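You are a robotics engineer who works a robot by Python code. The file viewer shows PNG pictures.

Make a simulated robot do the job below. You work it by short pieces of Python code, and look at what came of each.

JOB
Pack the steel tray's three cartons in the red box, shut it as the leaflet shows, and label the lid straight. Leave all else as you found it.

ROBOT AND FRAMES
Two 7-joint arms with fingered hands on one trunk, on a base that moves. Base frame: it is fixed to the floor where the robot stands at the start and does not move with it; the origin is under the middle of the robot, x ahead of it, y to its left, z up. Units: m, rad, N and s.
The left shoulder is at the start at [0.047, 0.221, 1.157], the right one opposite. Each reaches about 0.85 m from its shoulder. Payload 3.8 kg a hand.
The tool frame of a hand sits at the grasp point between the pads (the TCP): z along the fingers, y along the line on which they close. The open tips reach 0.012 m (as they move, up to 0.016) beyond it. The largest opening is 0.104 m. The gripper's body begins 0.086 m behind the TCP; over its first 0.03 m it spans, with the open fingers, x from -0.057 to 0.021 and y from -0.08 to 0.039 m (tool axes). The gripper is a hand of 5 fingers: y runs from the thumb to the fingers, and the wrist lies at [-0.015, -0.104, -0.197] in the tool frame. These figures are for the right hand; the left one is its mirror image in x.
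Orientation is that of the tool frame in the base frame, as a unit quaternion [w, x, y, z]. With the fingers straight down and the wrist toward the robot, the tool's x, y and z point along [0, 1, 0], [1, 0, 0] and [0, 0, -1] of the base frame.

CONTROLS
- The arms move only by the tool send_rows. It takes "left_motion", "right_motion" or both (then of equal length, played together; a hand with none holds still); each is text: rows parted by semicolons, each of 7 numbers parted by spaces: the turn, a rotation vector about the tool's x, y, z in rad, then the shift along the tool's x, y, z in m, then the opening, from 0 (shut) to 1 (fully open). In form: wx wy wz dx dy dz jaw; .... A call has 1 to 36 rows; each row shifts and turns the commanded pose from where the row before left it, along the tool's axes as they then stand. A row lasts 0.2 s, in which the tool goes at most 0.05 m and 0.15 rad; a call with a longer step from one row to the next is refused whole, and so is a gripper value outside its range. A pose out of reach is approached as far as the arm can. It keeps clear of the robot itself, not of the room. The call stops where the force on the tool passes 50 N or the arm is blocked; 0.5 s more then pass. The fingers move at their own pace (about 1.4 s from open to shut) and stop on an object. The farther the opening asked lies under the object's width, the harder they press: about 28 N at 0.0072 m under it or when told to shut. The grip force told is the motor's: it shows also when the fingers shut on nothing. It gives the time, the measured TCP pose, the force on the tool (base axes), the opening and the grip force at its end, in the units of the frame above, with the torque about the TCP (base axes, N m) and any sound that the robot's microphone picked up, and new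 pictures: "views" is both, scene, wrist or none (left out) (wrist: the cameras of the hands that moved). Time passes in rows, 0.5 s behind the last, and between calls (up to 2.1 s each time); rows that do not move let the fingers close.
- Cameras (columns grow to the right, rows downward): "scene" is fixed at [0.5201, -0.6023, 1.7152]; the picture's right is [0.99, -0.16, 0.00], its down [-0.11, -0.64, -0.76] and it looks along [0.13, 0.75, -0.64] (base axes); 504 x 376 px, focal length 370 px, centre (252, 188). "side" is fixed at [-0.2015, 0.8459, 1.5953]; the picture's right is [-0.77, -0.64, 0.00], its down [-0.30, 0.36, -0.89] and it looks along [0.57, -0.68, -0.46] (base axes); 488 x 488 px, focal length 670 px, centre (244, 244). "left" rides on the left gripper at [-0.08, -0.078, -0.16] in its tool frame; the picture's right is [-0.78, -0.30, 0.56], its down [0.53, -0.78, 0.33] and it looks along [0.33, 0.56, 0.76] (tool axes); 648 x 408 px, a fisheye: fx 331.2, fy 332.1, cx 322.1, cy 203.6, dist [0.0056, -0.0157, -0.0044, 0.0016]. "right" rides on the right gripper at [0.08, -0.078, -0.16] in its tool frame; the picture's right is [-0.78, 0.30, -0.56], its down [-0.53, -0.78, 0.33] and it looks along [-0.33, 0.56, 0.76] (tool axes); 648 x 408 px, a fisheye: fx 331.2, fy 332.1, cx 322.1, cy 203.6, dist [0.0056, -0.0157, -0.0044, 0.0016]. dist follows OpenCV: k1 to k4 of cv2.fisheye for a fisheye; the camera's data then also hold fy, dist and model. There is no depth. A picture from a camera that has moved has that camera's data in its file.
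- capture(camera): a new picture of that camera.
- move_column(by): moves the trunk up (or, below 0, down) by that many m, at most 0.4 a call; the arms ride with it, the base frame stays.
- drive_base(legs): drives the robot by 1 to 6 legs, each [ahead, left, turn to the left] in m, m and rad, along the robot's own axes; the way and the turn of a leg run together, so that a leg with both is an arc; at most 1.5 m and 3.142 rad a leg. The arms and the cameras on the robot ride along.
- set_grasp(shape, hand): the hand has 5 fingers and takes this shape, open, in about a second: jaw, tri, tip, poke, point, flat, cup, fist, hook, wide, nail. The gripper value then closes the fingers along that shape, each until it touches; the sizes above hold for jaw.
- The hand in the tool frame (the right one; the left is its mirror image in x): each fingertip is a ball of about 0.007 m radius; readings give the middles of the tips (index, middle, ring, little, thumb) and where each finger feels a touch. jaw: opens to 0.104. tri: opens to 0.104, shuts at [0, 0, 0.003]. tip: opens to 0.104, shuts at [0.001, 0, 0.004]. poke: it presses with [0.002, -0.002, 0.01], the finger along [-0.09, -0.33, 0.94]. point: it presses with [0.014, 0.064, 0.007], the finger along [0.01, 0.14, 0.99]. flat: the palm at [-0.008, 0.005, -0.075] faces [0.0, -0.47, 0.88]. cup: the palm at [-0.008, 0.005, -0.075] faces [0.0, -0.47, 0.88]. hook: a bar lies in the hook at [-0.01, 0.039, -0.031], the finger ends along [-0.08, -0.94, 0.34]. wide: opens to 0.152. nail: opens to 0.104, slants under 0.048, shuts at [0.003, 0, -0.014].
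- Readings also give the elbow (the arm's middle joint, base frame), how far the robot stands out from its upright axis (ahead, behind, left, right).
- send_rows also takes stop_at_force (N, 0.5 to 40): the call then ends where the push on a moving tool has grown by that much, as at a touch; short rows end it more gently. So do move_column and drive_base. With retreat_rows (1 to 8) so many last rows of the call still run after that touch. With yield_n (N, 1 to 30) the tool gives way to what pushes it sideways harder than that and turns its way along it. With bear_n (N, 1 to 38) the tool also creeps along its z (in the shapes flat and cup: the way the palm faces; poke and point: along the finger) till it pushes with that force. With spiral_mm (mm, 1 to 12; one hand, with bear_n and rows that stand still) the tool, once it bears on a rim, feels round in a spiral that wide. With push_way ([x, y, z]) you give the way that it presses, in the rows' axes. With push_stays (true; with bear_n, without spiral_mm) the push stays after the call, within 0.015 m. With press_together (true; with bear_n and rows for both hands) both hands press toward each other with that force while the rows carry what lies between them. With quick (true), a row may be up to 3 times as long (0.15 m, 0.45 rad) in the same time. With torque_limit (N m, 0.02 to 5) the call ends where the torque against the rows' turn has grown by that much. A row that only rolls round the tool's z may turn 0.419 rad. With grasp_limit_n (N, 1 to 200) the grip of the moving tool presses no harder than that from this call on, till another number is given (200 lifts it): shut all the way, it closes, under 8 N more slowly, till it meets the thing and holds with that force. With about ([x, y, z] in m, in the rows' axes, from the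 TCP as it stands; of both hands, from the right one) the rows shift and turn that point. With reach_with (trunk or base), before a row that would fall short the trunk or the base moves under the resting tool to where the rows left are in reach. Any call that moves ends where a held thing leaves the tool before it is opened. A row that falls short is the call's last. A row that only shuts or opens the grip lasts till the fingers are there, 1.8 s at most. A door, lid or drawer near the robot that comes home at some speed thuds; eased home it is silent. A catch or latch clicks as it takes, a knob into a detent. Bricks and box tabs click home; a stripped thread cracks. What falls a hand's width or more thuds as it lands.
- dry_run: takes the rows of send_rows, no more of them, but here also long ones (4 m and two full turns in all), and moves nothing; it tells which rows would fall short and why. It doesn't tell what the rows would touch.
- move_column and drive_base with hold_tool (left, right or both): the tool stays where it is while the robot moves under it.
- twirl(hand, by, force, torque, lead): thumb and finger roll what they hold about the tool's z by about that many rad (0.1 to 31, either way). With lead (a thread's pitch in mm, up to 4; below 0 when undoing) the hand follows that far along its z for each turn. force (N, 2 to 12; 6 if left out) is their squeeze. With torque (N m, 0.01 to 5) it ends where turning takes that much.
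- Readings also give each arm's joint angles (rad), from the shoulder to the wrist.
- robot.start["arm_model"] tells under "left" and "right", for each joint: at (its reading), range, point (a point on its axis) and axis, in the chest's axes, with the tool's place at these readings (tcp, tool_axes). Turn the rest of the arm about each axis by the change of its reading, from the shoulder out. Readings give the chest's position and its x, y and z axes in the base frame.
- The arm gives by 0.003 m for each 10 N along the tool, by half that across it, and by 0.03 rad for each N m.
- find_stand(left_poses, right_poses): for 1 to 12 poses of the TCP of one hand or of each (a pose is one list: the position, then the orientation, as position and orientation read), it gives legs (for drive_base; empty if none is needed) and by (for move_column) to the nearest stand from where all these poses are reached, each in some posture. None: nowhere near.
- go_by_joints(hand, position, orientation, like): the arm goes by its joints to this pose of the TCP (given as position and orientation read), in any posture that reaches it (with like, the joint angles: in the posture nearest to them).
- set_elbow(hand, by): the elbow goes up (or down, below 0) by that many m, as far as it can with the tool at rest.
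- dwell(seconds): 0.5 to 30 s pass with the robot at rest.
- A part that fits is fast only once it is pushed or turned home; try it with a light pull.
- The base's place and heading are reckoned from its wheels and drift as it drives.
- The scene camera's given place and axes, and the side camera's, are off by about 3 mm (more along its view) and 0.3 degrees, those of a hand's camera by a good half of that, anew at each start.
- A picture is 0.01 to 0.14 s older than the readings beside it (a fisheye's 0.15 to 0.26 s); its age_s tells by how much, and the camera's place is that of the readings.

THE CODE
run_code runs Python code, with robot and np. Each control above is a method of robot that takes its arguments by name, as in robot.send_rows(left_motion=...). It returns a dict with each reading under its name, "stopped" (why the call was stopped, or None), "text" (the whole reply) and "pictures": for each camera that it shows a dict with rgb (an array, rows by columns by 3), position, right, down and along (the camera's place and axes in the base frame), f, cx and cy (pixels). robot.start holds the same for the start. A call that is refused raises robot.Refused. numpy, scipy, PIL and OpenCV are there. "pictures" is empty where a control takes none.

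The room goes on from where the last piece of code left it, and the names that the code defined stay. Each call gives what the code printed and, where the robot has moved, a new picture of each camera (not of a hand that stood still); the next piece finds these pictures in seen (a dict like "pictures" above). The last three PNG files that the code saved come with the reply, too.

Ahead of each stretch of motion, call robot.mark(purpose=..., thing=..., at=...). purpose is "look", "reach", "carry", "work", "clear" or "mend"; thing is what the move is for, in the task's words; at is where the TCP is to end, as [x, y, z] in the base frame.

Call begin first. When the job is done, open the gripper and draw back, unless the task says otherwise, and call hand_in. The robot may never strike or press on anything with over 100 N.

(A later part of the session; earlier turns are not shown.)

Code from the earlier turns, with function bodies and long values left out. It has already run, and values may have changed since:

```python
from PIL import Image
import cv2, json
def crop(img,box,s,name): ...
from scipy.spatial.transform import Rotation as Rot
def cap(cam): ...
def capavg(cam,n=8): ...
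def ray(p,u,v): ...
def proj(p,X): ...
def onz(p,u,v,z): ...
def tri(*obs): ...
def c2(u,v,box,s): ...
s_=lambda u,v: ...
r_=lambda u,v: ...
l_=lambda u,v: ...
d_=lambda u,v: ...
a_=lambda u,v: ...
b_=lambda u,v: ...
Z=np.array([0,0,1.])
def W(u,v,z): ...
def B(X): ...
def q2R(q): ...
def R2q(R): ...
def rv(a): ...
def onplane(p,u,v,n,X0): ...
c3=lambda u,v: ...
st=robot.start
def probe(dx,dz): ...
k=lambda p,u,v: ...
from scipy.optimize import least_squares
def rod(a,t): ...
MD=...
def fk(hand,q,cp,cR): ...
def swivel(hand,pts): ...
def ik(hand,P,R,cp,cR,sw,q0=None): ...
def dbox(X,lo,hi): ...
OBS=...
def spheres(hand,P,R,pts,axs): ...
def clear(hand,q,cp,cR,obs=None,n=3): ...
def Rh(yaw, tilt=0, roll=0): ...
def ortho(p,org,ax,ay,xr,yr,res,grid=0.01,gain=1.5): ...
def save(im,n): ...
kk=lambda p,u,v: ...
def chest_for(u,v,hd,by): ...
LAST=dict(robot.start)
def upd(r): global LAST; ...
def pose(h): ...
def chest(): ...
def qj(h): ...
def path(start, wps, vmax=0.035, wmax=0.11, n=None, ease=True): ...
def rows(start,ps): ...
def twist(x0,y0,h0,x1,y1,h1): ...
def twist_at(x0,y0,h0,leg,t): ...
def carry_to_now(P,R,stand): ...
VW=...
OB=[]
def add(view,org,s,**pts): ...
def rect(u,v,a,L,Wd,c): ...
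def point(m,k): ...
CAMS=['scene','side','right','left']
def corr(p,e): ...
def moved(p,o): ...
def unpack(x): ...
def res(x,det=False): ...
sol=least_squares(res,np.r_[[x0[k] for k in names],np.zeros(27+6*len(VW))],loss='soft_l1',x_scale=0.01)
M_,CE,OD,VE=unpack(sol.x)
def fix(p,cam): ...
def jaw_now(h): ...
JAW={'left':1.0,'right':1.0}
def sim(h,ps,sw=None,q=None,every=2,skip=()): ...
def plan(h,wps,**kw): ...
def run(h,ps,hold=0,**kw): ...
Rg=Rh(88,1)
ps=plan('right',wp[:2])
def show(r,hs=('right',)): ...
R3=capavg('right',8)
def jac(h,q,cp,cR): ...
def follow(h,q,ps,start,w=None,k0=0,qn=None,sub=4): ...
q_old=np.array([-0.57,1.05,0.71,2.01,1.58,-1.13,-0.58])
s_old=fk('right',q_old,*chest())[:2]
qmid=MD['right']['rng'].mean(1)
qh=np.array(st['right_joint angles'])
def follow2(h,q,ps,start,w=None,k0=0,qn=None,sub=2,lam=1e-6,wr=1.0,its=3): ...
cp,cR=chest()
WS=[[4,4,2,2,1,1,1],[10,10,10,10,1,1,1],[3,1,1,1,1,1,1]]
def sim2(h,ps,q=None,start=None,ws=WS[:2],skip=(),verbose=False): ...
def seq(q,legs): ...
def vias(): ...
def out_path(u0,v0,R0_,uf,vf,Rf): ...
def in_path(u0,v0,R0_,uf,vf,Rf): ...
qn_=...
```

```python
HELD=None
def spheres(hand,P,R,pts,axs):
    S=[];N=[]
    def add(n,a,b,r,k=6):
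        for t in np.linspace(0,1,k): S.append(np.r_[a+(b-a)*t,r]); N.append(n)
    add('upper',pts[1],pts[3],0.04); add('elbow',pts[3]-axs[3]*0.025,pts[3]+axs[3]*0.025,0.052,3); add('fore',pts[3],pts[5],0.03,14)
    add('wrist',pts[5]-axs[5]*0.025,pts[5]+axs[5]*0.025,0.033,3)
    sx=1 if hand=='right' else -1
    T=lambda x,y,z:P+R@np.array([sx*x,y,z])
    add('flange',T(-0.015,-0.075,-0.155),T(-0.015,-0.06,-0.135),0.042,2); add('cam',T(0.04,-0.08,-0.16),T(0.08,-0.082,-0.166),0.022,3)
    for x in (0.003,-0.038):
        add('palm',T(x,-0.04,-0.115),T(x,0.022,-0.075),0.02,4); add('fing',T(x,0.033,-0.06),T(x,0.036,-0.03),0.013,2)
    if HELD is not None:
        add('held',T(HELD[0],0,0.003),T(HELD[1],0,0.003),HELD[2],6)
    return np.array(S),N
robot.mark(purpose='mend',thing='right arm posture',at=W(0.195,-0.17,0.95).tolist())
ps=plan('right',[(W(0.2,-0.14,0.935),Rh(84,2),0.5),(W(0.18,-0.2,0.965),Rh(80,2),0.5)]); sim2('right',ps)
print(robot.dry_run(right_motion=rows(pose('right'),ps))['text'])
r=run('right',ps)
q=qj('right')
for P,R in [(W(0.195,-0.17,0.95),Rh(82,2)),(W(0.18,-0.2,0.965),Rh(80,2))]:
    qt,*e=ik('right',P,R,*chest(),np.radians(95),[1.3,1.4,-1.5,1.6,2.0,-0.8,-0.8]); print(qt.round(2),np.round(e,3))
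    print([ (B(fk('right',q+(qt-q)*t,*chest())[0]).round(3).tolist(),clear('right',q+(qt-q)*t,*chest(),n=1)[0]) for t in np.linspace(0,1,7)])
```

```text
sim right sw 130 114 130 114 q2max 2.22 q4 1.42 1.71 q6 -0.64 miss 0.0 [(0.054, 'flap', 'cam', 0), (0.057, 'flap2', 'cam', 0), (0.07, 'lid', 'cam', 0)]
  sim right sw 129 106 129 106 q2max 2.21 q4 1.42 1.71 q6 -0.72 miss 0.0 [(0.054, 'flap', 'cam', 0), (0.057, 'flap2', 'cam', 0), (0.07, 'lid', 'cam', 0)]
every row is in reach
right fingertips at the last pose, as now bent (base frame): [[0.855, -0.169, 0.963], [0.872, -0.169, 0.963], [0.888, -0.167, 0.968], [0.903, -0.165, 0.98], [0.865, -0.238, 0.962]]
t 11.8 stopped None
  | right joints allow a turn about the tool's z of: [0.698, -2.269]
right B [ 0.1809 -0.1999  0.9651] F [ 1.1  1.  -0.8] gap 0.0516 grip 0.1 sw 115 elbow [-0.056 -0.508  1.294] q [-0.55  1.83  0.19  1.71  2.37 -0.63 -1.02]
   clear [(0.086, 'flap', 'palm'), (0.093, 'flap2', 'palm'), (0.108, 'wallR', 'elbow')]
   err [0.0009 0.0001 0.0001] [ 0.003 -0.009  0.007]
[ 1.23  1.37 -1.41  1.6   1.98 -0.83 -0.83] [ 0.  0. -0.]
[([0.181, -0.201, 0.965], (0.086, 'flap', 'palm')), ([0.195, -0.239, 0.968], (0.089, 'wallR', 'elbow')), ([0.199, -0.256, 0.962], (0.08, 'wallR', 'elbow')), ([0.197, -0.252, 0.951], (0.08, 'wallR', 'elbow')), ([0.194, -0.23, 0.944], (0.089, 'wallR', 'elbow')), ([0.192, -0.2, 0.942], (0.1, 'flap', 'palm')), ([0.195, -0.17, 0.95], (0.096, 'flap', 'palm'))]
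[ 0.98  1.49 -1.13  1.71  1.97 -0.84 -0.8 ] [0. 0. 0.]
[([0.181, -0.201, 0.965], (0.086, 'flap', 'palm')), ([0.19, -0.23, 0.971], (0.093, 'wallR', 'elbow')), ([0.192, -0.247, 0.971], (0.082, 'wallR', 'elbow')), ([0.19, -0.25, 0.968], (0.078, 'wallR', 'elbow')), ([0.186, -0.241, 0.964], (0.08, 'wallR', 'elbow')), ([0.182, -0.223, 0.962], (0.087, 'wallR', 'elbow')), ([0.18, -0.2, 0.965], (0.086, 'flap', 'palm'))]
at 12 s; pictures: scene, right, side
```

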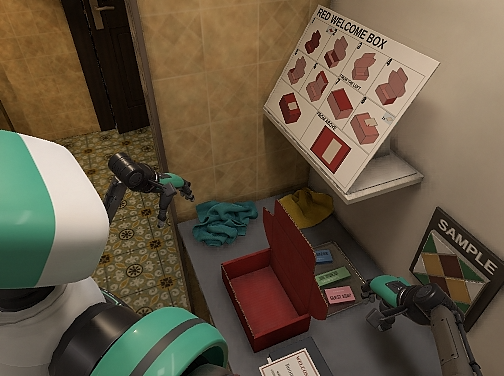

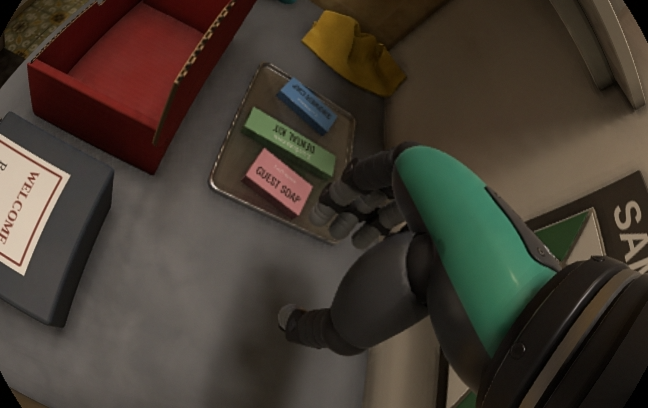

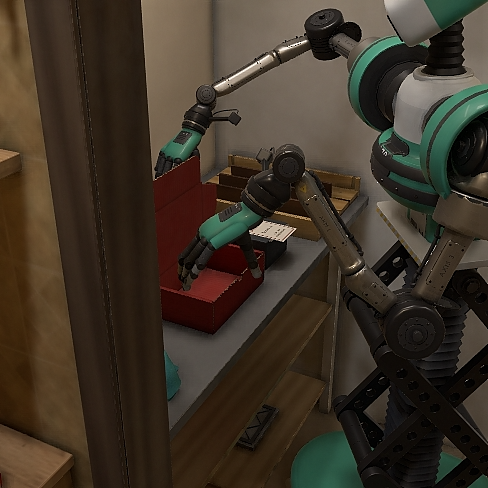

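```python
P,R=W(0.195,-0.17,0.95),Rh(82,2)
qt,*e=ik('right',P,R,*chest(),np.radians(97),[1.3,1.4,-1.5,1.6,2.0,-0.8,-0.8]); print(qt.round(2))
r=show(robot.go_by_joints(hand='right',position=P.tolist(),orientation=R2q(R),like=qt.tolist()))
Rg=Rh(88,0.5)
ps=plan('right',[(W(0.206,-0.06,0.895),Rg,0.46),(W(0.206,0.001,0.862),Rg,0.43)]); sim2('right',ps)
t=robot.dry_run(right_motion=rows(pose('right'),ps))['text']; print(t)
if t.startswith('every') and qj('right')[0]>1.1:
    robot.mark(purpose='reach',thing='green carton',at=W(0.206,0.001,0.837).tolist())
    r=run('right',ps); print(r['right_fingertips'])
```

```text
[ 1.37  1.37 -1.56  1.6   2.02 -0.81 -0.85]
t 15.7 stopped None
right B [ 0.1964 -0.1699  0.9499] F [0.4 0.2 0.7] gap 0.0516 grip 0.2 sw 95 elbow [-0.038 -0.498  1.216] q [ 1.24  1.37 -1.41  1.59  1.99 -0.83 -0.84]
   clear [(0.097, 'flap', 'palm'), (0.1, 'flap2', 'palm'), (0.104, 'wallB', 'palm')]
  sim right sw 94 90 94 90 q2max 1.3 q4 1.08 1.54 q6 -0.84 miss 0.0 [(0.024, 'flap2', 'cam', 5), (0.024, 'lid', 'cam', 5), (0.025, 'flap', 'cam', 6)]
  sim right sw 94 89 94 89 q2max 1.3 q4 1.08 1.54 q6 -0.84 miss 0.0 [(0.024, 'flap2', 'cam', 5), (0.024, 'lid', 'cam', 5), (0.025, 'flap', 'cam', 6)]
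every row is in reach
right fingertips at the last pose, as now bent (base frame): [[0.827, 0.029, 0.858], [0.844, 0.033, 0.859], [0.859, 0.036, 0.863], [0.873, 0.041, 0.875], [0.846, -0.035, 0.859]]
t 17.7 stopped None
  | right joints allow a turn about the tool's z of: [0.349, -0.524]
right B [0.2053 0.0026 0.8632] F [ 0.5 -0.   0.1] gap 0.0451 grip 0.0 sw 90 elbow [ 0.01  -0.343  1.158] q [ 1.24  0.77 -1.49  1.1   1.9  -0.77 -0.85]
   clear [(0.023, 'flap', 'cam'), (0.023, 'flap2', 'cam'), (0.023, 'lid', 'cam')]
   err [-0.0007  0.0016  0.0012] [-0.001  0.001 -0.004]
[[0.0063, 0.0293, 0.0043], [-0.0108, 0.03, 0.0039], [-0.0275, 0.0302, 0.0005], [-0.043, 0.0321, -0.0111], [0.0006, -0.0301, 0.003]]
at 18 s; pictures: scene, right, side
```

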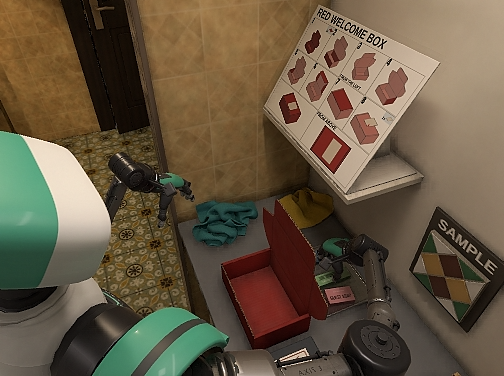

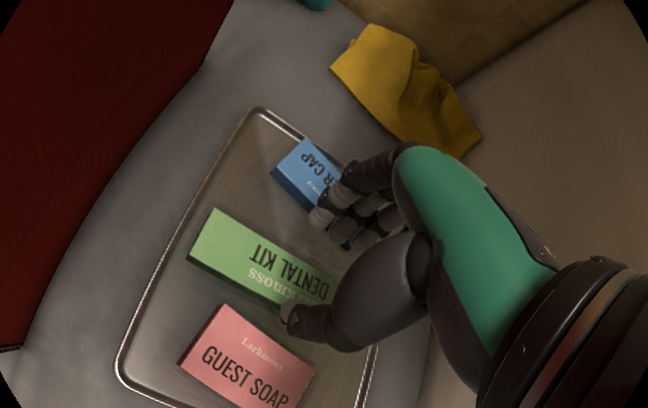

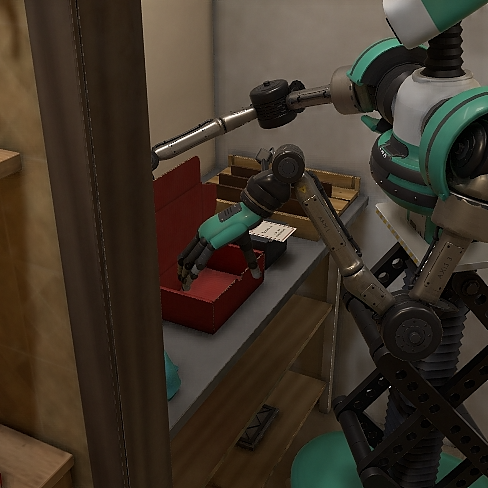

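```python
R4=capavg('right',8)
def overlay(p,segs,box,s,name,gain=1.3,dots=()):
    im=Image.fromarray(np.clip(p['rgb']*float(gain),0,255).astype(np.uint8)).crop(box); im=np.array(im.resize((int(im.width*s),int(im.height*s)),Image.LANCZOS))
    f=lambda X:tuple(np.round((proj(p,X)-np.array(box[:2])+0.5)*s-0.5).astype(int).tolist())
    for a,b in segs:
        ts=np.linspace(0,1,8)
        for t0,t1 in zip(ts[:-1],ts[1:]): cv2.line(im,f(a+(b-a)*t0),f(a+(b-a)*t1),(255,255,0),1)
    for d in dots: cv2.circle(im,f(d),4,(0,255,255),-1)
    if name: save(im,name)
    return im
def cseg(c,m=None):
    m=m or M_; k=[c+x for x in('FL','BL','BR','FR')]; t=[point(m,x) for x in k]; b=[point(m,x+'b') for x in k]
    return [(t[i],t[(i+1)%4]) for i in range(4)]+[(b[2],b[3]),(b[3],b[0])]
P,R=pose('right'); tips=[P+R@np.array(t) for t in LAST['right_fingertips']]
overlay(fix(R4,'right'),cseg('p')+cseg('g')+cseg('b'),(100,90,400,408),3.6,'a.png',dots=tips)
overlay(fix(R3,'right'),cseg('p')+cseg('g')+cseg('b'),(150,70,400,330),4.5,'b.png')
```

```text
at 18 s; pictures: a.png, b.png
```

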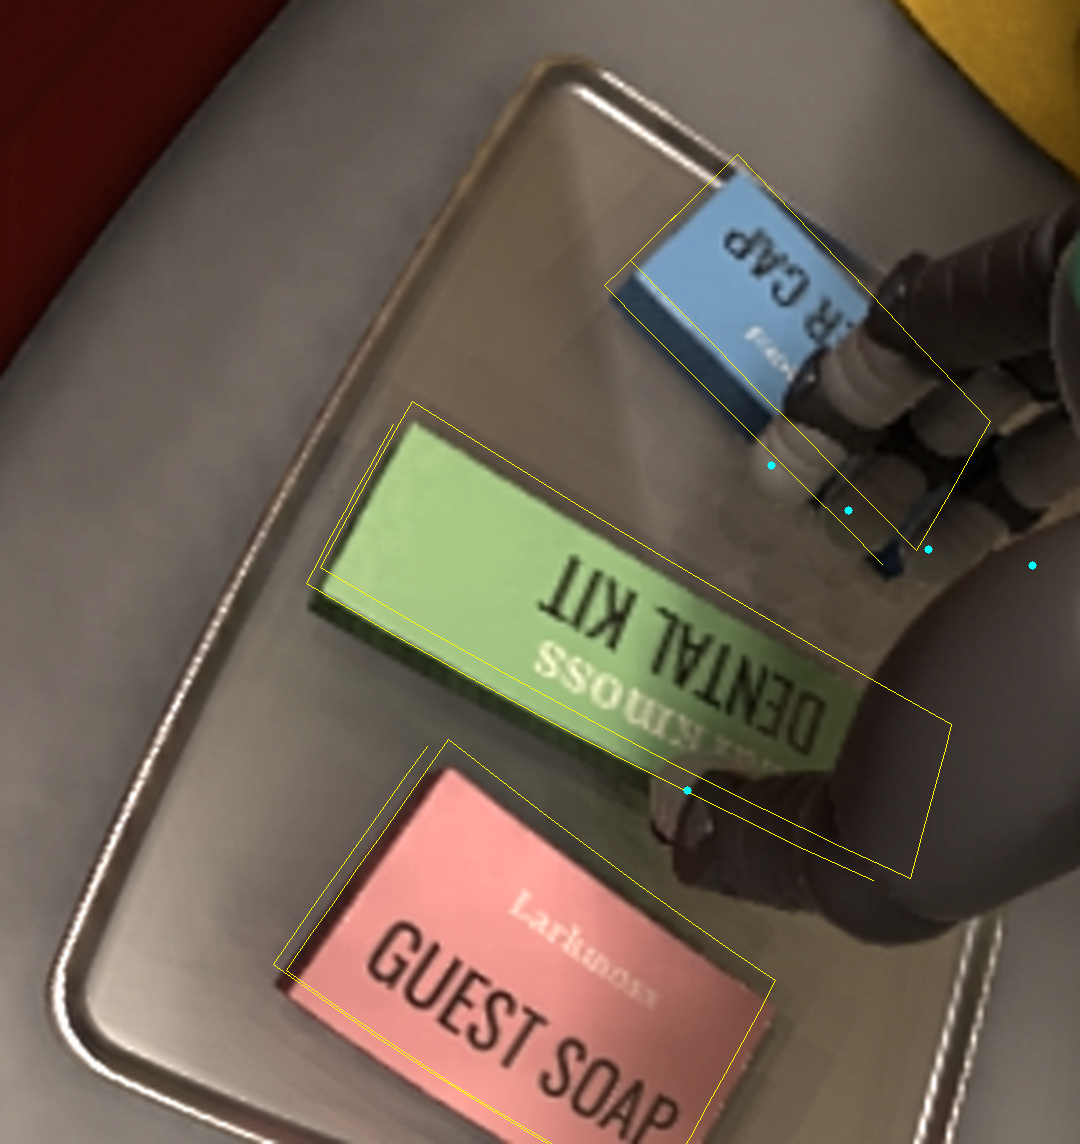

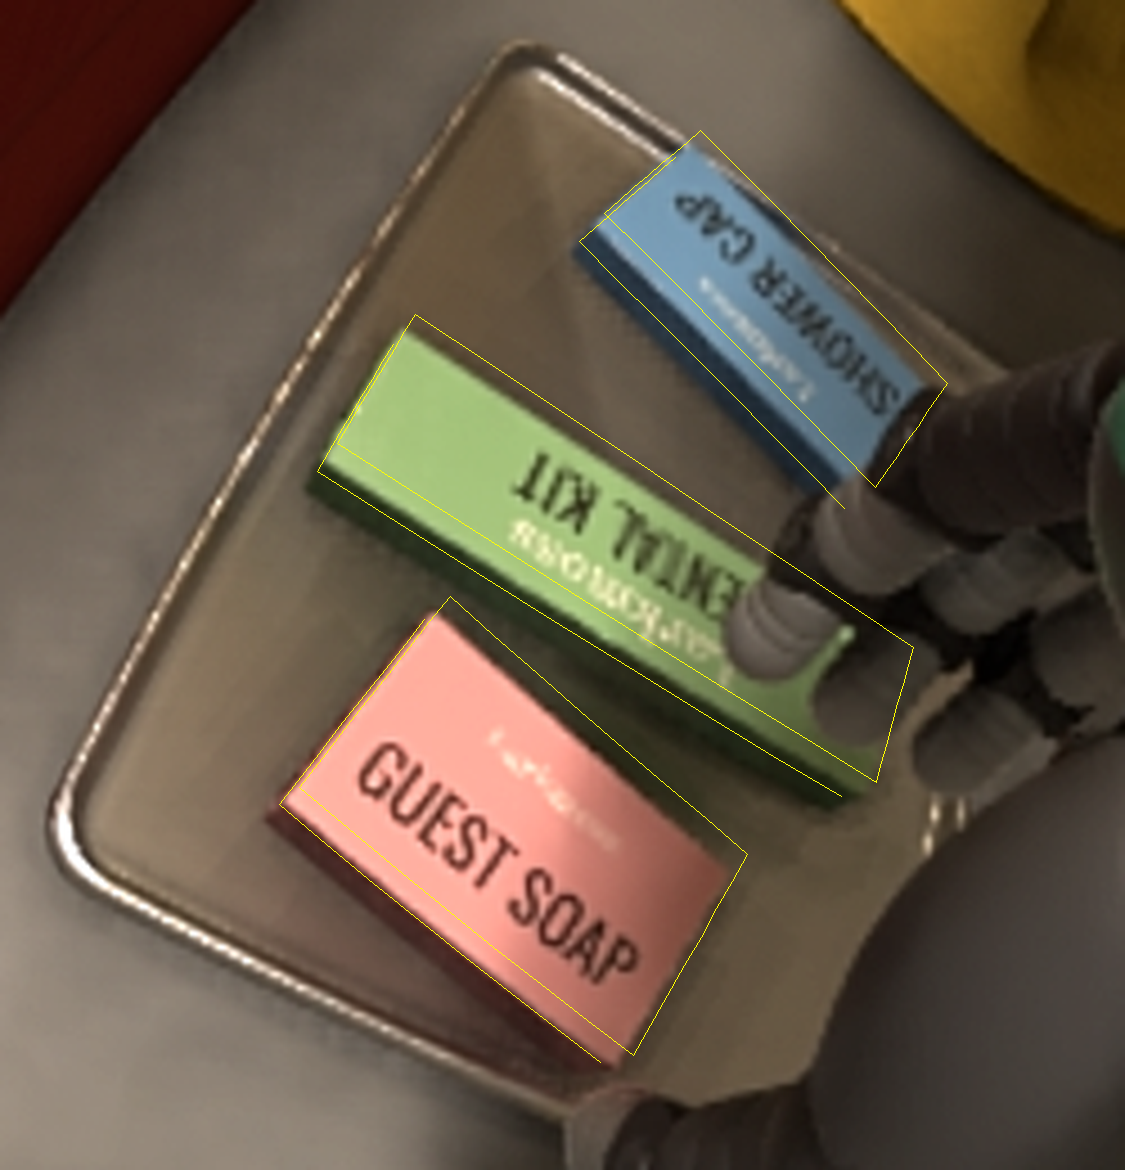

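```python
VW['R3']=(R3,'right',1); VW['R4']=(R4,'right',1)
add('R4',(100,90),3.6,gFL=(416,421),gFR=(323,591),gFRb=(306,607),pFL=(449,767),pFR=(291,992),pFRb=(276,985),bFL=(738,170),bFR=(636,277),bFRb=(610,300),pBL=(772,1012),bBRb=(888,580))
add('R3',(150,70),4.5,gFL=(406,329),gFR=(328,462),gFRb=(306,488),gBRb=(836,812),pFL=(437,612),pFR=(282,806),pFRb=(265,820),pBR=(615,1070),pBL=(728,872),bFL=(691,143),bFR=(597,227),bFRb=(572,252))
# fingertip seen in the hand camera (tool-fixed)
Pq,Rq=pose('right'); TIP=(R4,Pq+Rq@np.array(LAST['right_fingertips'][0]),np.array(c2(790,465,(100,90),3.6)))
def res(x,det=False):
    m,ce,od,ve=unpack(x); cams={}
    for i,(k,(p,c,e)) in enumerate(VW.items()):
        q=corr(p,ce[c]+ve[i]); q=moved(q,od) if e==0 else q; cams[k]=q
    rr=[(proj(cams[v],point(m,k))-uv) for v,k,uv in OB]
    tp=proj(corr(TIP[0],ce['right']),TIP[1])-TIP[2]
    if det: return rr,tp
    pr=[ce[c]/(np.r_[.003,.003,.005,[.0055]*3] if c in('scene','side') else np.r_[[.0017]*3,[.003]*3]) for c in CAMS]
    return np.r_[np.ravel(rr)/0.5,tp/1.2,np.ravel(pr),od/[0.02,0.02,0.03],(ve/np.r_[[.0008]*3,[.003]*3]).ravel()]
sol=least_squares(res,np.r_[sol.x,np.zeros(12)],loss='soft_l1',x_scale=0.01)
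M_,CE,OD,VE=unpack(sol.x); print({k:round(float(v),4) for k,v in M_.items()}); print(CE,OD); print(dict(zip(VW,VE.round(4))))
rr,tp=res(sol.x,True); print(tp,[(v,k,r.round(1).tolist()) for (v,k,uv),r in zip(OB,rr) if np.abs(r).max()>0.9])
c4=corr(R4,CE['right']+VE[-1]); c3_=corr(R3,CE['right']+VE[-2])
for z in (0.832,0.836):
    print('tray rim',z,[B(onz(c4,*c2(u,v,(100,90),3.6),z)).round(4) for u,v in [(605,75),(730,155),(580,88),(715,180),(300,460),(58,990),(250,1138)]])
for nm,a,b in [('FLcorner',(545,62),(520,45)),('FRcorner',(62,1015),(65,835))]:
    print(nm,B(tri((c4,)+c2(*a,(100,90),3.6),(c3_,)+c2(*b,(150,70),4.5))[0]))
```

```text
{'zt': 0.8232, 'bu': -0.0023, 'bv': 0.0009, 'ba': -0.0124, 'bD': 0.1481, 'bW': 0.2322, 'bH': 0.0728, 'lu': -0.0398, 'lv': -0.2178, 'la': -0.0221, 'lL': 0.1142, 'lW': 0.0763, 'lz': 0.8969, 'fu': 0.0737, 'fv': 0.1676, 'fz': 1.0115, 'pu': 0.1989, 'pv': -0.0656, 'pa': -0.2417, 'pL': 0.072, 'pWd': 0.045, 'ph': 0.0129, 'gu': 0.2028, 'gv': -0.0037, 'ga': -0.0361, 'gL': 0.1256, 'gWd': 0.0344, 'gh': 0.0118, 'cu': 0.2123, 'cv': 0.0756, 'ca': -0.2786, 'cL': 0.0849, 'cWd': 0.0419, 'ch': 0.0113}
{'scene': array([-0.0013, -0.0009, -0.    , -0.0047,  0.0036,  0.005 ]), 'side': array([ 0.0005,  0.0003, -0.0005, -0.0008,  0.0004, -0.0006]), 'right': array([-0.0001, -0.0002,  0.0008, -0.003 , -0.    ,  0.0029]), 'left': array([ 0.0004,  0.0004,  0.002 , -0.0025, -0.0013, -0.0014])} [-0.0047  0.0025 -0.002 ]
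{'S': array([-0.0001, -0.0001, -0.    , -0.0011,  0.0009,  0.0012]), 'D': array([ 0.    ,  0.    , -0.    , -0.0002,  0.0001, -0.0002]), 'R0': array([ 0.0005,  0.0003,  0.0001, -0.0019,  0.0025, -0.0001]), 'L0': array([-0.0005,  0.0002,  0.0002, -0.0008, -0.0005, -0.0043]), 'R1': array([ 0.0002, -0.    , -0.0002, -0.0001,  0.0008, -0.    ]), 'L1': array([-0.    ,  0.    ,  0.0002, -0.0013, -0.003 ,  0.0001]), 'R2': array([-0.0001,  0.0005,  0.0002, -0.0037, -0.0009,  0.0029]), 'L2': array([ 0.0007, -0.0002, -0.0001,  0.    ,  0.0017,  0.0011]), 'R3': array([ 0.0011, -0.0004,  0.    ,  0.0013,  0.0013, -0.0004]), 'R4': array([-0.0009, -0.0008,  0.0001,  0.0011, -0.0011,  0.0004])}
[-1.556   0.1744] [('R1', 'BRt', [1.1, -0.2]), ('R1', 'lFR', [0.9, -0.2]), ('L1', 'FRt', [-0.9, 1.0]), ('R2', 'pFL', [1.1, 0.7]), ('R2', 'pFRb', [-1.3, -0.3]), ('L2', 'FLt', [0.6, -1.2]), ('R4', 'pBL', [0.2, -1.8]), ('R3', 'pFR', [1.0, -0.8])]
tray rim 0.832 [array([0.1409, 0.112 , 0.832 ]), array([0.1746, 0.1133, 0.832 ]), array([0.1377, 0.1046, 0.832 ]), array([0.1738, 0.1043, 0.832 ]), array([0.1265, 0.0006, 0.832 ]), array([ 0.1266, -0.0941,  0.832 ]), array([ 0.1615, -0.1035,  0.832 ])]
tray rim 0.836 [array([0.1405, 0.1081, 0.836 ]), array([0.1735, 0.1094, 0.836 ]), array([0.1373, 0.1008, 0.836 ]), array([0.1727, 0.1006, 0.836 ]), array([ 0.1264, -0.001 ,  0.836 ]), array([ 0.1265, -0.0937,  0.836 ]), array([ 0.1607, -0.1029,  0.836 ])]
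FLcorner [0.1295 0.107  0.8307]
FRcorner [ 0.1288 -0.0981  0.8261]
at 18 s; pictures: none, as the robot has not moved
```

```python
def line(P0,R0_,P1,R1_,j,steps):
    s=np.cumsum(steps)/np.sum(steps); w=Rot.from_matrix(R1_@R0_.T).as_rotvec()
    return [(P0+(P1-P0)*t,rv(w*t)@R0_,j) for t in s]
P,R=pose('right'); A=W(0.205,-0.003,0.850)
ps=line(P,R,A,Rg,0.43,[1,1,1])+line(A,Rg,W(0.205,-0.003,0.832),Rg,0.43,[4,3.5,2.5,2,1.5,1.5,1.5,1.5])
r=run('right',ps,stop_at_force=2.5); print(r['right_fingertips'])
```

```text
t 20.1 stopped stopped in row 10 (right hand): the force on the tool changed by as much as was asked; the commanded pose now lies on the row's line, as far along as the tool got
  | right joints allow a turn about the tool's z of: [0.175, -0.524]
  | stopped in row 10 (right hand): the force on the tool changed by as much as was asked; the commanded pose now lies on the row's line, as far along as the tool got
right B [ 0.2054 -0.0043  0.8364] F [-0.1  0.5  0.4] gap 0.045 grip 0.0 sw 91 elbow [ 0.007 -0.339  1.148] q [ 1.2   0.74 -1.5   1.04  1.95 -0.74 -0.93]
   clear [(0.023, 'flap', 'cam'), (0.023, 'flap2', 'cam'), (0.023, 'lid', 'cam')]
    {'right_touch': [None, None, None, None, [0.0048, -0.0344, 0.0118]]}
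   err [ 0.0004 -0.0013  0.0044] [ 0.002 -0.003  0.006]
[[0.0063, 0.0293, 0.0043], [-0.0108, 0.03, 0.0039], [-0.0275, 0.0302, 0.0005], [-0.043, 0.0321, -0.0111], [0.0006, -0.0301, 0.003]]
at 20 s; pictures: scene, right, side
```

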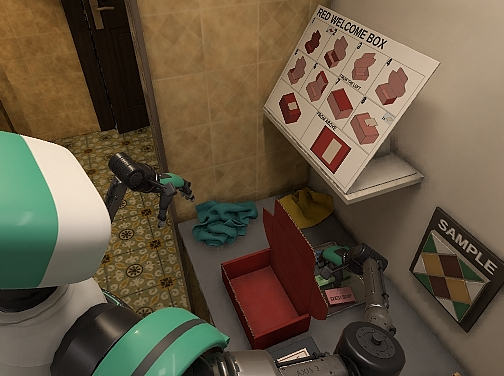

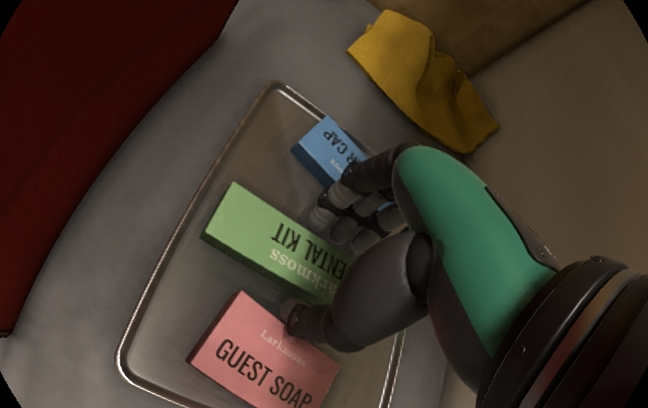

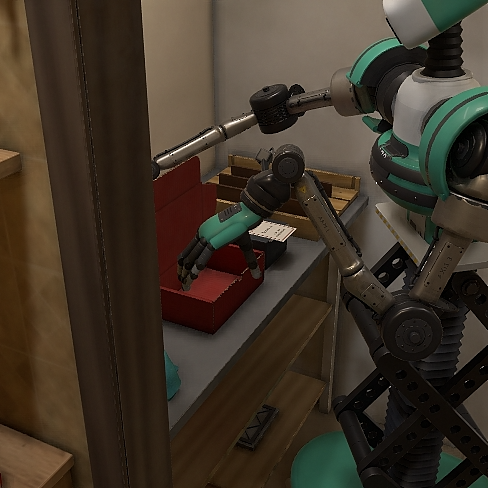

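```python
r=robot.send_rows(right_motion='0 0 0 0 0 0 0',grasp_limit_n=9); JAW['right']=0.0; show(r); print(r['right_fingertips'])
```

```text
t 21.6 stopped None
  | right joints allow a turn about the tool's z of: [0.175, -0.524]
right B [ 0.2054 -0.0044  0.8364] F [0.2 0.1 0.2] gap 0.0298 grip 9.4 sw 91 elbow [ 0.007 -0.339  1.148] q [ 1.2   0.74 -1.5   1.04  1.95 -0.74 -0.93]
   clear [(0.023, 'flap', 'cam'), (0.023, 'flap2', 'cam'), (0.023, 'lid', 'cam')]
    {'right_mean force': [0.41, -0.08, 0.9], 'right_touch': [[0.0067, 0.0157, 0.0037], [-0.0107, 0.0149, 0.0028], [-0.0271, 0.014, -0.0002], None, [0.0014, -0.0186, 0.0041]]}
[[0.0062, 0.0205, 0.0039], [-0.0106, 0.0204, 0.0027], [-0.0269, 0.0185, -0.0007], [-0.0428, 0.0177, -0.0124], [0.0009, -0.0234, 0.0028]]
at 22 s; pictures: scene, right, side
```

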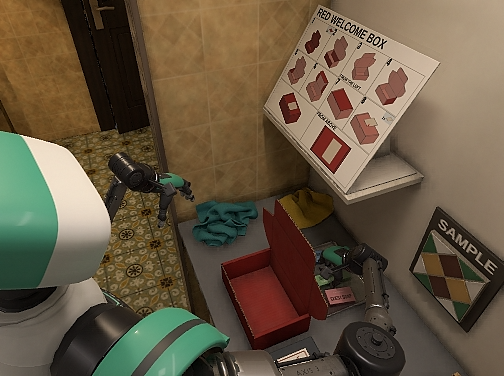

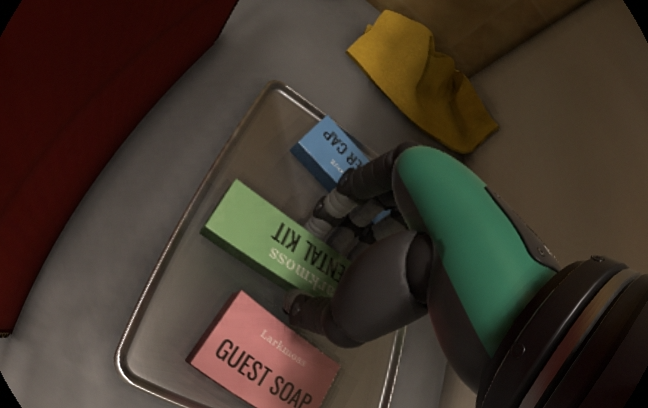

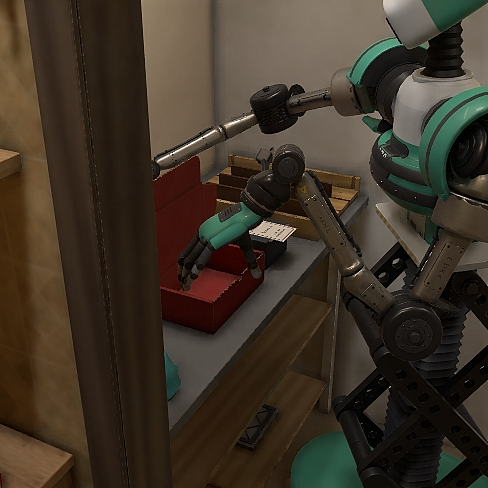

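```python
OBS['lid']=([0.069,-0.102,0.83],[0.074,0.104,1.105]); OBS['flap']=([0.068,-0.168,0.92],[0.074,0.168,1.015]); OBS['flap2']=([0.068,-0.135,0.92],[0.074,0.135,1.03])
OBS['front']=([-0.078,-0.115,0.82],[-0.072,0.117,0.897]); OBS['sideR']=([-0.078,-0.116,0.82],[0.072,-0.104,0.897]); OBS['sideL']=([-0.078,0.106,0.82],[0.072,0.118,0.897])
HELD=(-0.048,0.05,0.017)
def vias(): return [(W(0.2,-0.12,0.935),Rh(84,1)),(W(0.175,-0.195,1.02),Rh(80,1)),(W(0.085,-0.2,1.068),Rh(78,0,4)),(W(-0.008,-0.135,1.065),Rh(76,0,10)),(W(-0.025,-0.035,1.02),Rh(52,2,8))]
Rput=Rh(1,9)
wp=[(W(0.205,-0.008,0.868),Rg)]+vias()+[(W(-0.003,0.0,0.965),Rh(15,7,2)),(W(0.012,0.0,0.91),Rput)]
ps=plan('right',[(a,b,0.0) for a,b in wp],vmax=0.036); print(len(ps)); sim2('right',ps,skip=('table',))
print(robot.dry_run(right_motion=rows(pose('right'),ps))['text'])
for i,q in enumerate(follow2('right',qj('right'),ps,pose('right'),w=WS[0])): print(i,B(ps[i][0]).round(3),q.round(2),clear('right',q,*chest(),n=2))
```

```text
27
  sim right sw 91 79 93 79 q2max 1.76 q4 1.11 2.45 q6 -1.82 miss 0.0 [(0.011, 'flap', 'fing', 26), (0.011, 'flap2', 'fing', 26), (0.012, 'lid', 'fing', 26)]
  sim right sw 91 78 93 78 q2max 1.75 q4 1.11 2.45 q6 -1.83 miss 0.0 [(0.011, 'flap', 'fing', 26), (0.011, 'flap2', 'fing', 26), (0.012, 'lid', 'fing', 26)]
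every row is in reach
right fingertips at the last pose, as now bent (base frame): [[0.67, -0.037, 0.909], [0.673, -0.054, 0.91], [0.676, -0.069, 0.913], [0.677, -0.086, 0.925], [0.628, -0.053, 0.903]]
0 [ 0.205 -0.006  0.859] [ 1.23  0.79 -1.49  1.11  1.92 -0.77 -0.87] [(0.015, 'table', 'held'), (0.026, 'flap2', 'cam')]
1 [ 0.205 -0.02   0.885] [ 1.26  0.86 -1.47  1.21  1.89 -0.8  -0.81] [(0.025, 'lid', 'cam'), (0.029, 'flap2', 'cam')]
2 [ 0.205 -0.052  0.902] [ 1.26  0.98 -1.46  1.32  1.89 -0.81 -0.79] [(0.032, 'lid', 'cam'), (0.037, 'flap2', 'cam')]
3 [ 0.204 -0.091  0.918] [ 1.26  1.11 -1.45  1.42  1.91 -0.82 -0.79] [(0.054, 'flap2', 'cam'), (0.057, 'lid', 'cam')]
4 [ 0.199 -0.123  0.938] [ 1.27  1.23 -1.43  1.52  1.92 -0.84 -0.78] [(0.059, 'flap', 'held'), (0.059, 'flap2', 'held')]
5 [ 0.192 -0.15   0.964] [ 1.28  1.34 -1.4   1.61  1.92 -0.87 -0.75] [(0.051, 'flap', 'held'), (0.052, 'flap2', 'held')]
6 [ 0.184 -0.176  0.993] [ 1.3   1.44 -1.37  1.7   1.93 -0.91 -0.72] [(0.043, 'flap', 'held'), (0.052, 'flap2', 'held')]
7 [ 0.176 -0.194  1.018] [ 1.32  1.52 -1.33  1.76  1.95 -0.96 -0.69] [(0.038, 'flap', 'held'), (0.056, 'flap2', 'held')]
8 [ 0.156 -0.203  1.04 ] [ 1.33  1.59 -1.3   1.85  1.95 -0.99 -0.63] [(0.031, 'flap', 'held'), (0.051, 'flap2', 'held')]
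9 [ 0.119 -0.204  1.06 ] [ 1.35  1.67 -1.27  1.99  1.96 -1.02 -0.53] [(0.035, 'flap', 'held'), (0.049, 'flap2', 'held')]
10 [ 0.082 -0.199  1.068] [ 1.35  1.74 -1.26  2.11  1.96 -1.01 -0.44] [(0.041, 'flap', 'held'), (0.051, 'lid', 'fing')]
11 [ 0.048 -0.184  1.068] [ 1.35  1.76 -1.26  2.22  1.94 -0.99 -0.33] [(0.034, 'flap', 'held'), (0.035, 'lid', 'fing')]
12 [ 0.015 -0.16   1.067] [ 1.35  1.73 -1.26  2.31  1.89 -0.96 -0.18] [(0.02, 'lid', 'fing'), (0.025, 'flap', 'held')]
13 [-0.007 -0.136  1.065] [ 1.35  1.68 -1.25  2.36  1.82 -0.94 -0.03] [(0.015, 'lid', 'fing'), (0.023, 'flap2', 'held')]
14 [-0.017 -0.11   1.059] [ 1.34  1.6  -1.26  2.4   1.66 -0.92  0.18] [(0.019, 'lid', 'palm'), (0.027, 'flap2', 'held')]
15 [-0.024 -0.079  1.046] [ 1.32  1.49 -1.29  2.43  1.39 -0.92  0.5 ] [(0.02, 'lid', 'palm'), (0.032, 'flap2', 'held')]
16 [-0.026 -0.05   1.031] [ 1.31  1.36 -1.33  2.45  1.12 -0.98  0.83] [(0.023, 'lid', 'palm'), (0.034, 'flap2', 'fing')]
17 [-0.025 -0.034  1.019] [ 1.29  1.27 -1.37  2.44  0.93 -1.07  1.06] [(0.024, 'lid', 'palm'), (0.028, 'flap2', 'fing')]
18 [-0.022 -0.024  1.01 ] [ 1.28  1.19 -1.39  2.44  0.8  -1.16  1.22] [(0.023, 'flap2', 'fing'), (0.024, 'lid', 'fing')]
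19 [-0.018 -0.016  1.002] [ 1.27  1.12 -1.42  2.42  0.69 -1.27  1.36] [(0.021, 'flap2', 'fing'), (0.022, 'lid', 'fing')]
20 [-0.015 -0.01   0.994] [ 1.27  1.04 -1.45  2.4   0.61 -1.39  1.48] [(0.019, 'flap2', 'fing'), (0.02, 'flap', 'fing')]
21 [-0.011 -0.005  0.986] [ 1.26  0.96 -1.47  2.37  0.54 -1.51  1.59] [(0.018, 'flap', 'fing'), (0.018, 'flap2', 'fing')]
22 [-0.007 -0.002  0.976] [ 1.25  0.88 -1.5   2.32  0.49 -1.61  1.68] [(0.017, 'flap', 'fing'), (0.017, 'flap2', 'fing')]
23 [-0.003  0.     0.964] [ 1.24  0.81 -1.53  2.27  0.45 -1.7   1.77] [(0.017, 'flap', 'fing'), (0.017, 'flap2', 'fing')]
24 [0.003 0.001 0.943] [ 1.22  0.74 -1.57  2.19  0.42 -1.77  1.87] [(0.015, 'flap', 'fing'), (0.015, 'flap2', 'fing')]
25 [0.009 0.001 0.921] [ 1.19  0.69 -1.6   2.12  0.39 -1.81  1.94] [(0.013, 'flap', 'fing'), (0.013, 'flap2', 'fing')]
26 [0.012 0.    0.91 ] [ 1.18  0.67 -1.62  2.08  0.38 -1.82  1.98] [(0.011, 'flap', 'fing'), (0.011, 'flap2', 'fing')]
at 22 s; pictures: scene, side
```

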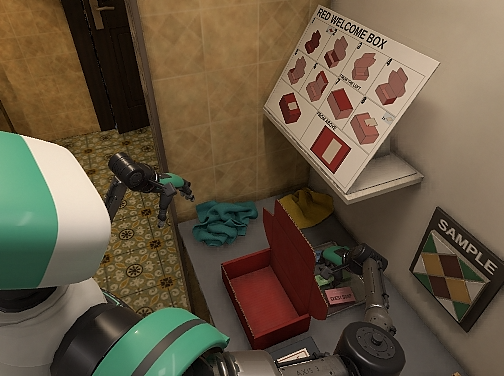

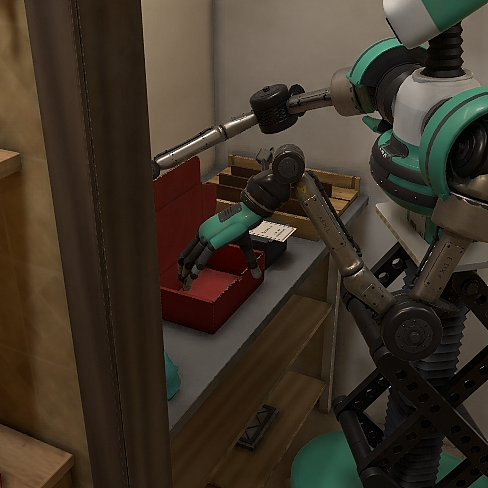

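```python
def vias(): return [(W(0.2,-0.12,0.935),Rh(84,1)),(W(0.175,-0.2,1.02),Rh(82,1)),(W(0.085,-0.205,1.07),Rh(80,0,4)),(W(-0.015,-0.14,1.066),Rh(80,0,10)),(W(-0.03,-0.03,1.02),Rh(55,2,8))]
def carry(h,lift,wps,j=0.0,**kw):
    P,R=pose(h); pre=[(P+Z*d,R,j) for d in lift]
    return pre+path(pre[-1],[(w[0],w[1],w[2] if len(w)>2 else j) for w in wps],**kw)
wp=[(W(0.205,-0.015,0.876),Rg)]+vias()+[(W(-0.005,0.0,0.965),Rh(15,7,2)),(W(0.01,0.0,0.905),Rput)]
ps=carry('right',[0.005,0.014],wp,vmax=0.036); print(len(ps)); sim2('right',ps,skip=('table',))
t=robot.dry_run(right_motion=rows(pose('right'),ps))['text']; print(t)
if t.startswith('every'):
    robot.mark(purpose='carry',thing='green carton',at=W(0.028,0,0.843).tolist())
    r=run('right',ps); print(r['right_fingertips'])
```

```text
30
  sim right sw 91 79 93 79 q2max 1.76 q4 1.06 2.44 q6 -1.82 miss 0.0 [(0.013, 'flap', 'fing', 29), (0.013, 'flap2', 'fing', 29), (0.014, 'lid', 'fing', 29)]
  sim right sw 91 78 93 78 q2max 1.76 q4 1.06 2.44 q6 -1.82 miss 0.0 [(0.013, 'flap', 'fing', 29), (0.013, 'flap2', 'fing', 29), (0.014, 'lid', 'fing', 29)]
every row is in reach
right fingertips at the last pose, as now bent (base frame): [[0.668, -0.037, 0.904], [0.671, -0.054, 0.905], [0.674, -0.069, 0.908], [0.675, -0.086, 0.919], [0.626, -0.053, 0.898]]
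t 26.5 stopped stopped in row 23 (right hand): the held thing left the tool; the commanded pose is now the measured one
  | right joints allow a turn about the tool's z of: [1.745, -4.014]
  | stopped in row 23 (right hand): the held thing left the tool; the commanded pose is now the measured one
right B [-0.0282 -0.0205  1.0108] F [-0.9  0.3 -0.1] gap 0.0145 grip 0.1 sw 85 elbow [-0.011 -0.456  1.205] q [ 1.29  1.18 -1.4   2.43  0.83 -1.13  1.16]
   clear [(0.03, 'flap2', 'fing'), (0.03, 'lid', 'palm'), (0.035, 'flap', 'fing')]
   err [-0.0382 -0.0205  0.1058] [0.03  0.174 0.842]
[[0.0058, 0.0146, 0.0046], [-0.0105, 0.0139, 0.0048], [-0.0272, 0.0125, 0.0005], [-0.0423, 0.0121, -0.012], [-0.0001, -0.0149, 0.0034]]
at 27 s; pictures: scene, right, side
```

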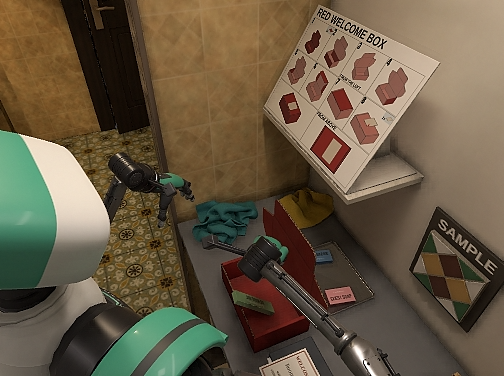

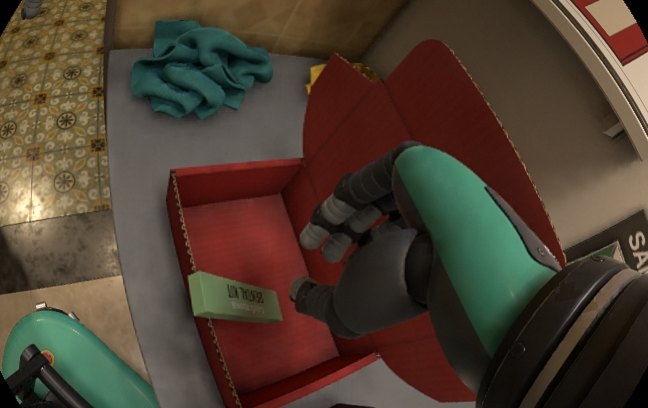

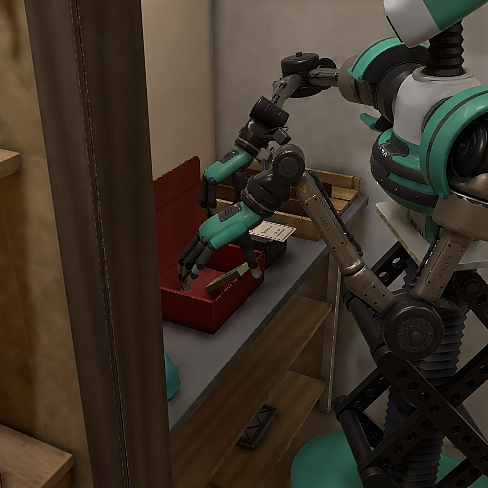

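```python
print(LAST['text'] if 'text' in LAST else '')
R5=capavg('right',8); S5=capavg('scene',8); L5=capavg('left',6); D5=capavg('side',6)
def bseg(m=None):
    m=m or M_; k=['FL','BL','BR','FR']; t=[point(m,x+'t') for x in k]; b=[point(m,x+'b') for x in k]
    return [(t[i],t[(i+1)%4]) for i in range(4)]+[(b[i],b[(i+1)%4]) for i in range(4)]+[(t[i],b[i]) for i in range(4)]
def fixS(p,cam='scene'): return moved(corr(p,CE[cam]+VE[0 if cam=='scene' else 1]),OD)
overlay(fix(R5,'right'),bseg(),(150,140,400,408),4.5,'a.png',gain=1.5)
overlay(fixS(S5),bseg(),(210,240,330,360),9,'b.png',gain=1.6)
overlay(fixS(D5,'side'),bseg(),(150,200,290,345),8,'c.png',gain=1.6)
```

```text
t: 26.5
left_position: [0.4396, 0.1324, 1.0339]
left_orientation: [-0.001, 0.355, 0.935, 0.0]
left_force: [0.4, -1.0, 0.8]
left_moment: [0.03, -0.04, -0.01]
left_finger_gap: 0.1037
left_gripper_force: 0.0
left_shape: jaw
left_fingertips: [[-0.0053, 0.0581, 0.0023], [0.0105, 0.0586, 0.0034], [0.0277, 0.06, 0.0], [0.0422, 0.0565, -0.0188], [-0.0002, -0.0601, 0.0015]]
left_joint angles: [0.353, 0.147, -0.216, 2.309, 0.066, -1.941, 0.278]
left_elbow: [0.168, -0.022, 0.9749]
right_position: [0.6174, -0.0775, 1.0108]
right_orientation: [-0.057, 0.239, 0.969, 0.036]
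right_force: [-1.0, 0.1, -0.1]
right_moment: [0.04, 0.01, 0.01]
right_finger_gap: 0.0145
right_gripper_force: 0.1
right_shape: jaw
right_fingertips: [[0.0058, 0.0146, 0.0046], [-0.0105, 0.0139, 0.0048], [-0.0272, 0.0125, 0.0005], [-0.0423, 0.0121, -0.012], [-0.0001, -0.0149, 0.0034]]
right_joint angles: [1.292, 1.183, -1.4, 2.428, 0.829, -1.129, 1.164]
right_elbow: [0.7355, -0.4974, 1.2049]
right joints allow a turn about the tool's z of: [1.745, -4.014]
trunk travel left (down, up): [-0.317, 0.14]
robot x, y, heading: [0.265, -0.2918, 0.843]
stands out: [0.508, 0.333, 0.314, 0.544]
chest position: [0.2607, -0.3069, 1.2457]
chest axes: [[0.6626, 0.7471, -0.0525], [-0.7482, 0.6635, 0.0004], [0.0351, 0.039, 0.9986]]
stopped in row 23 (right hand): the held thing left the tool; the commanded pose is now the measured one
at 27 s; pictures: a.png, b.png, c.png
```

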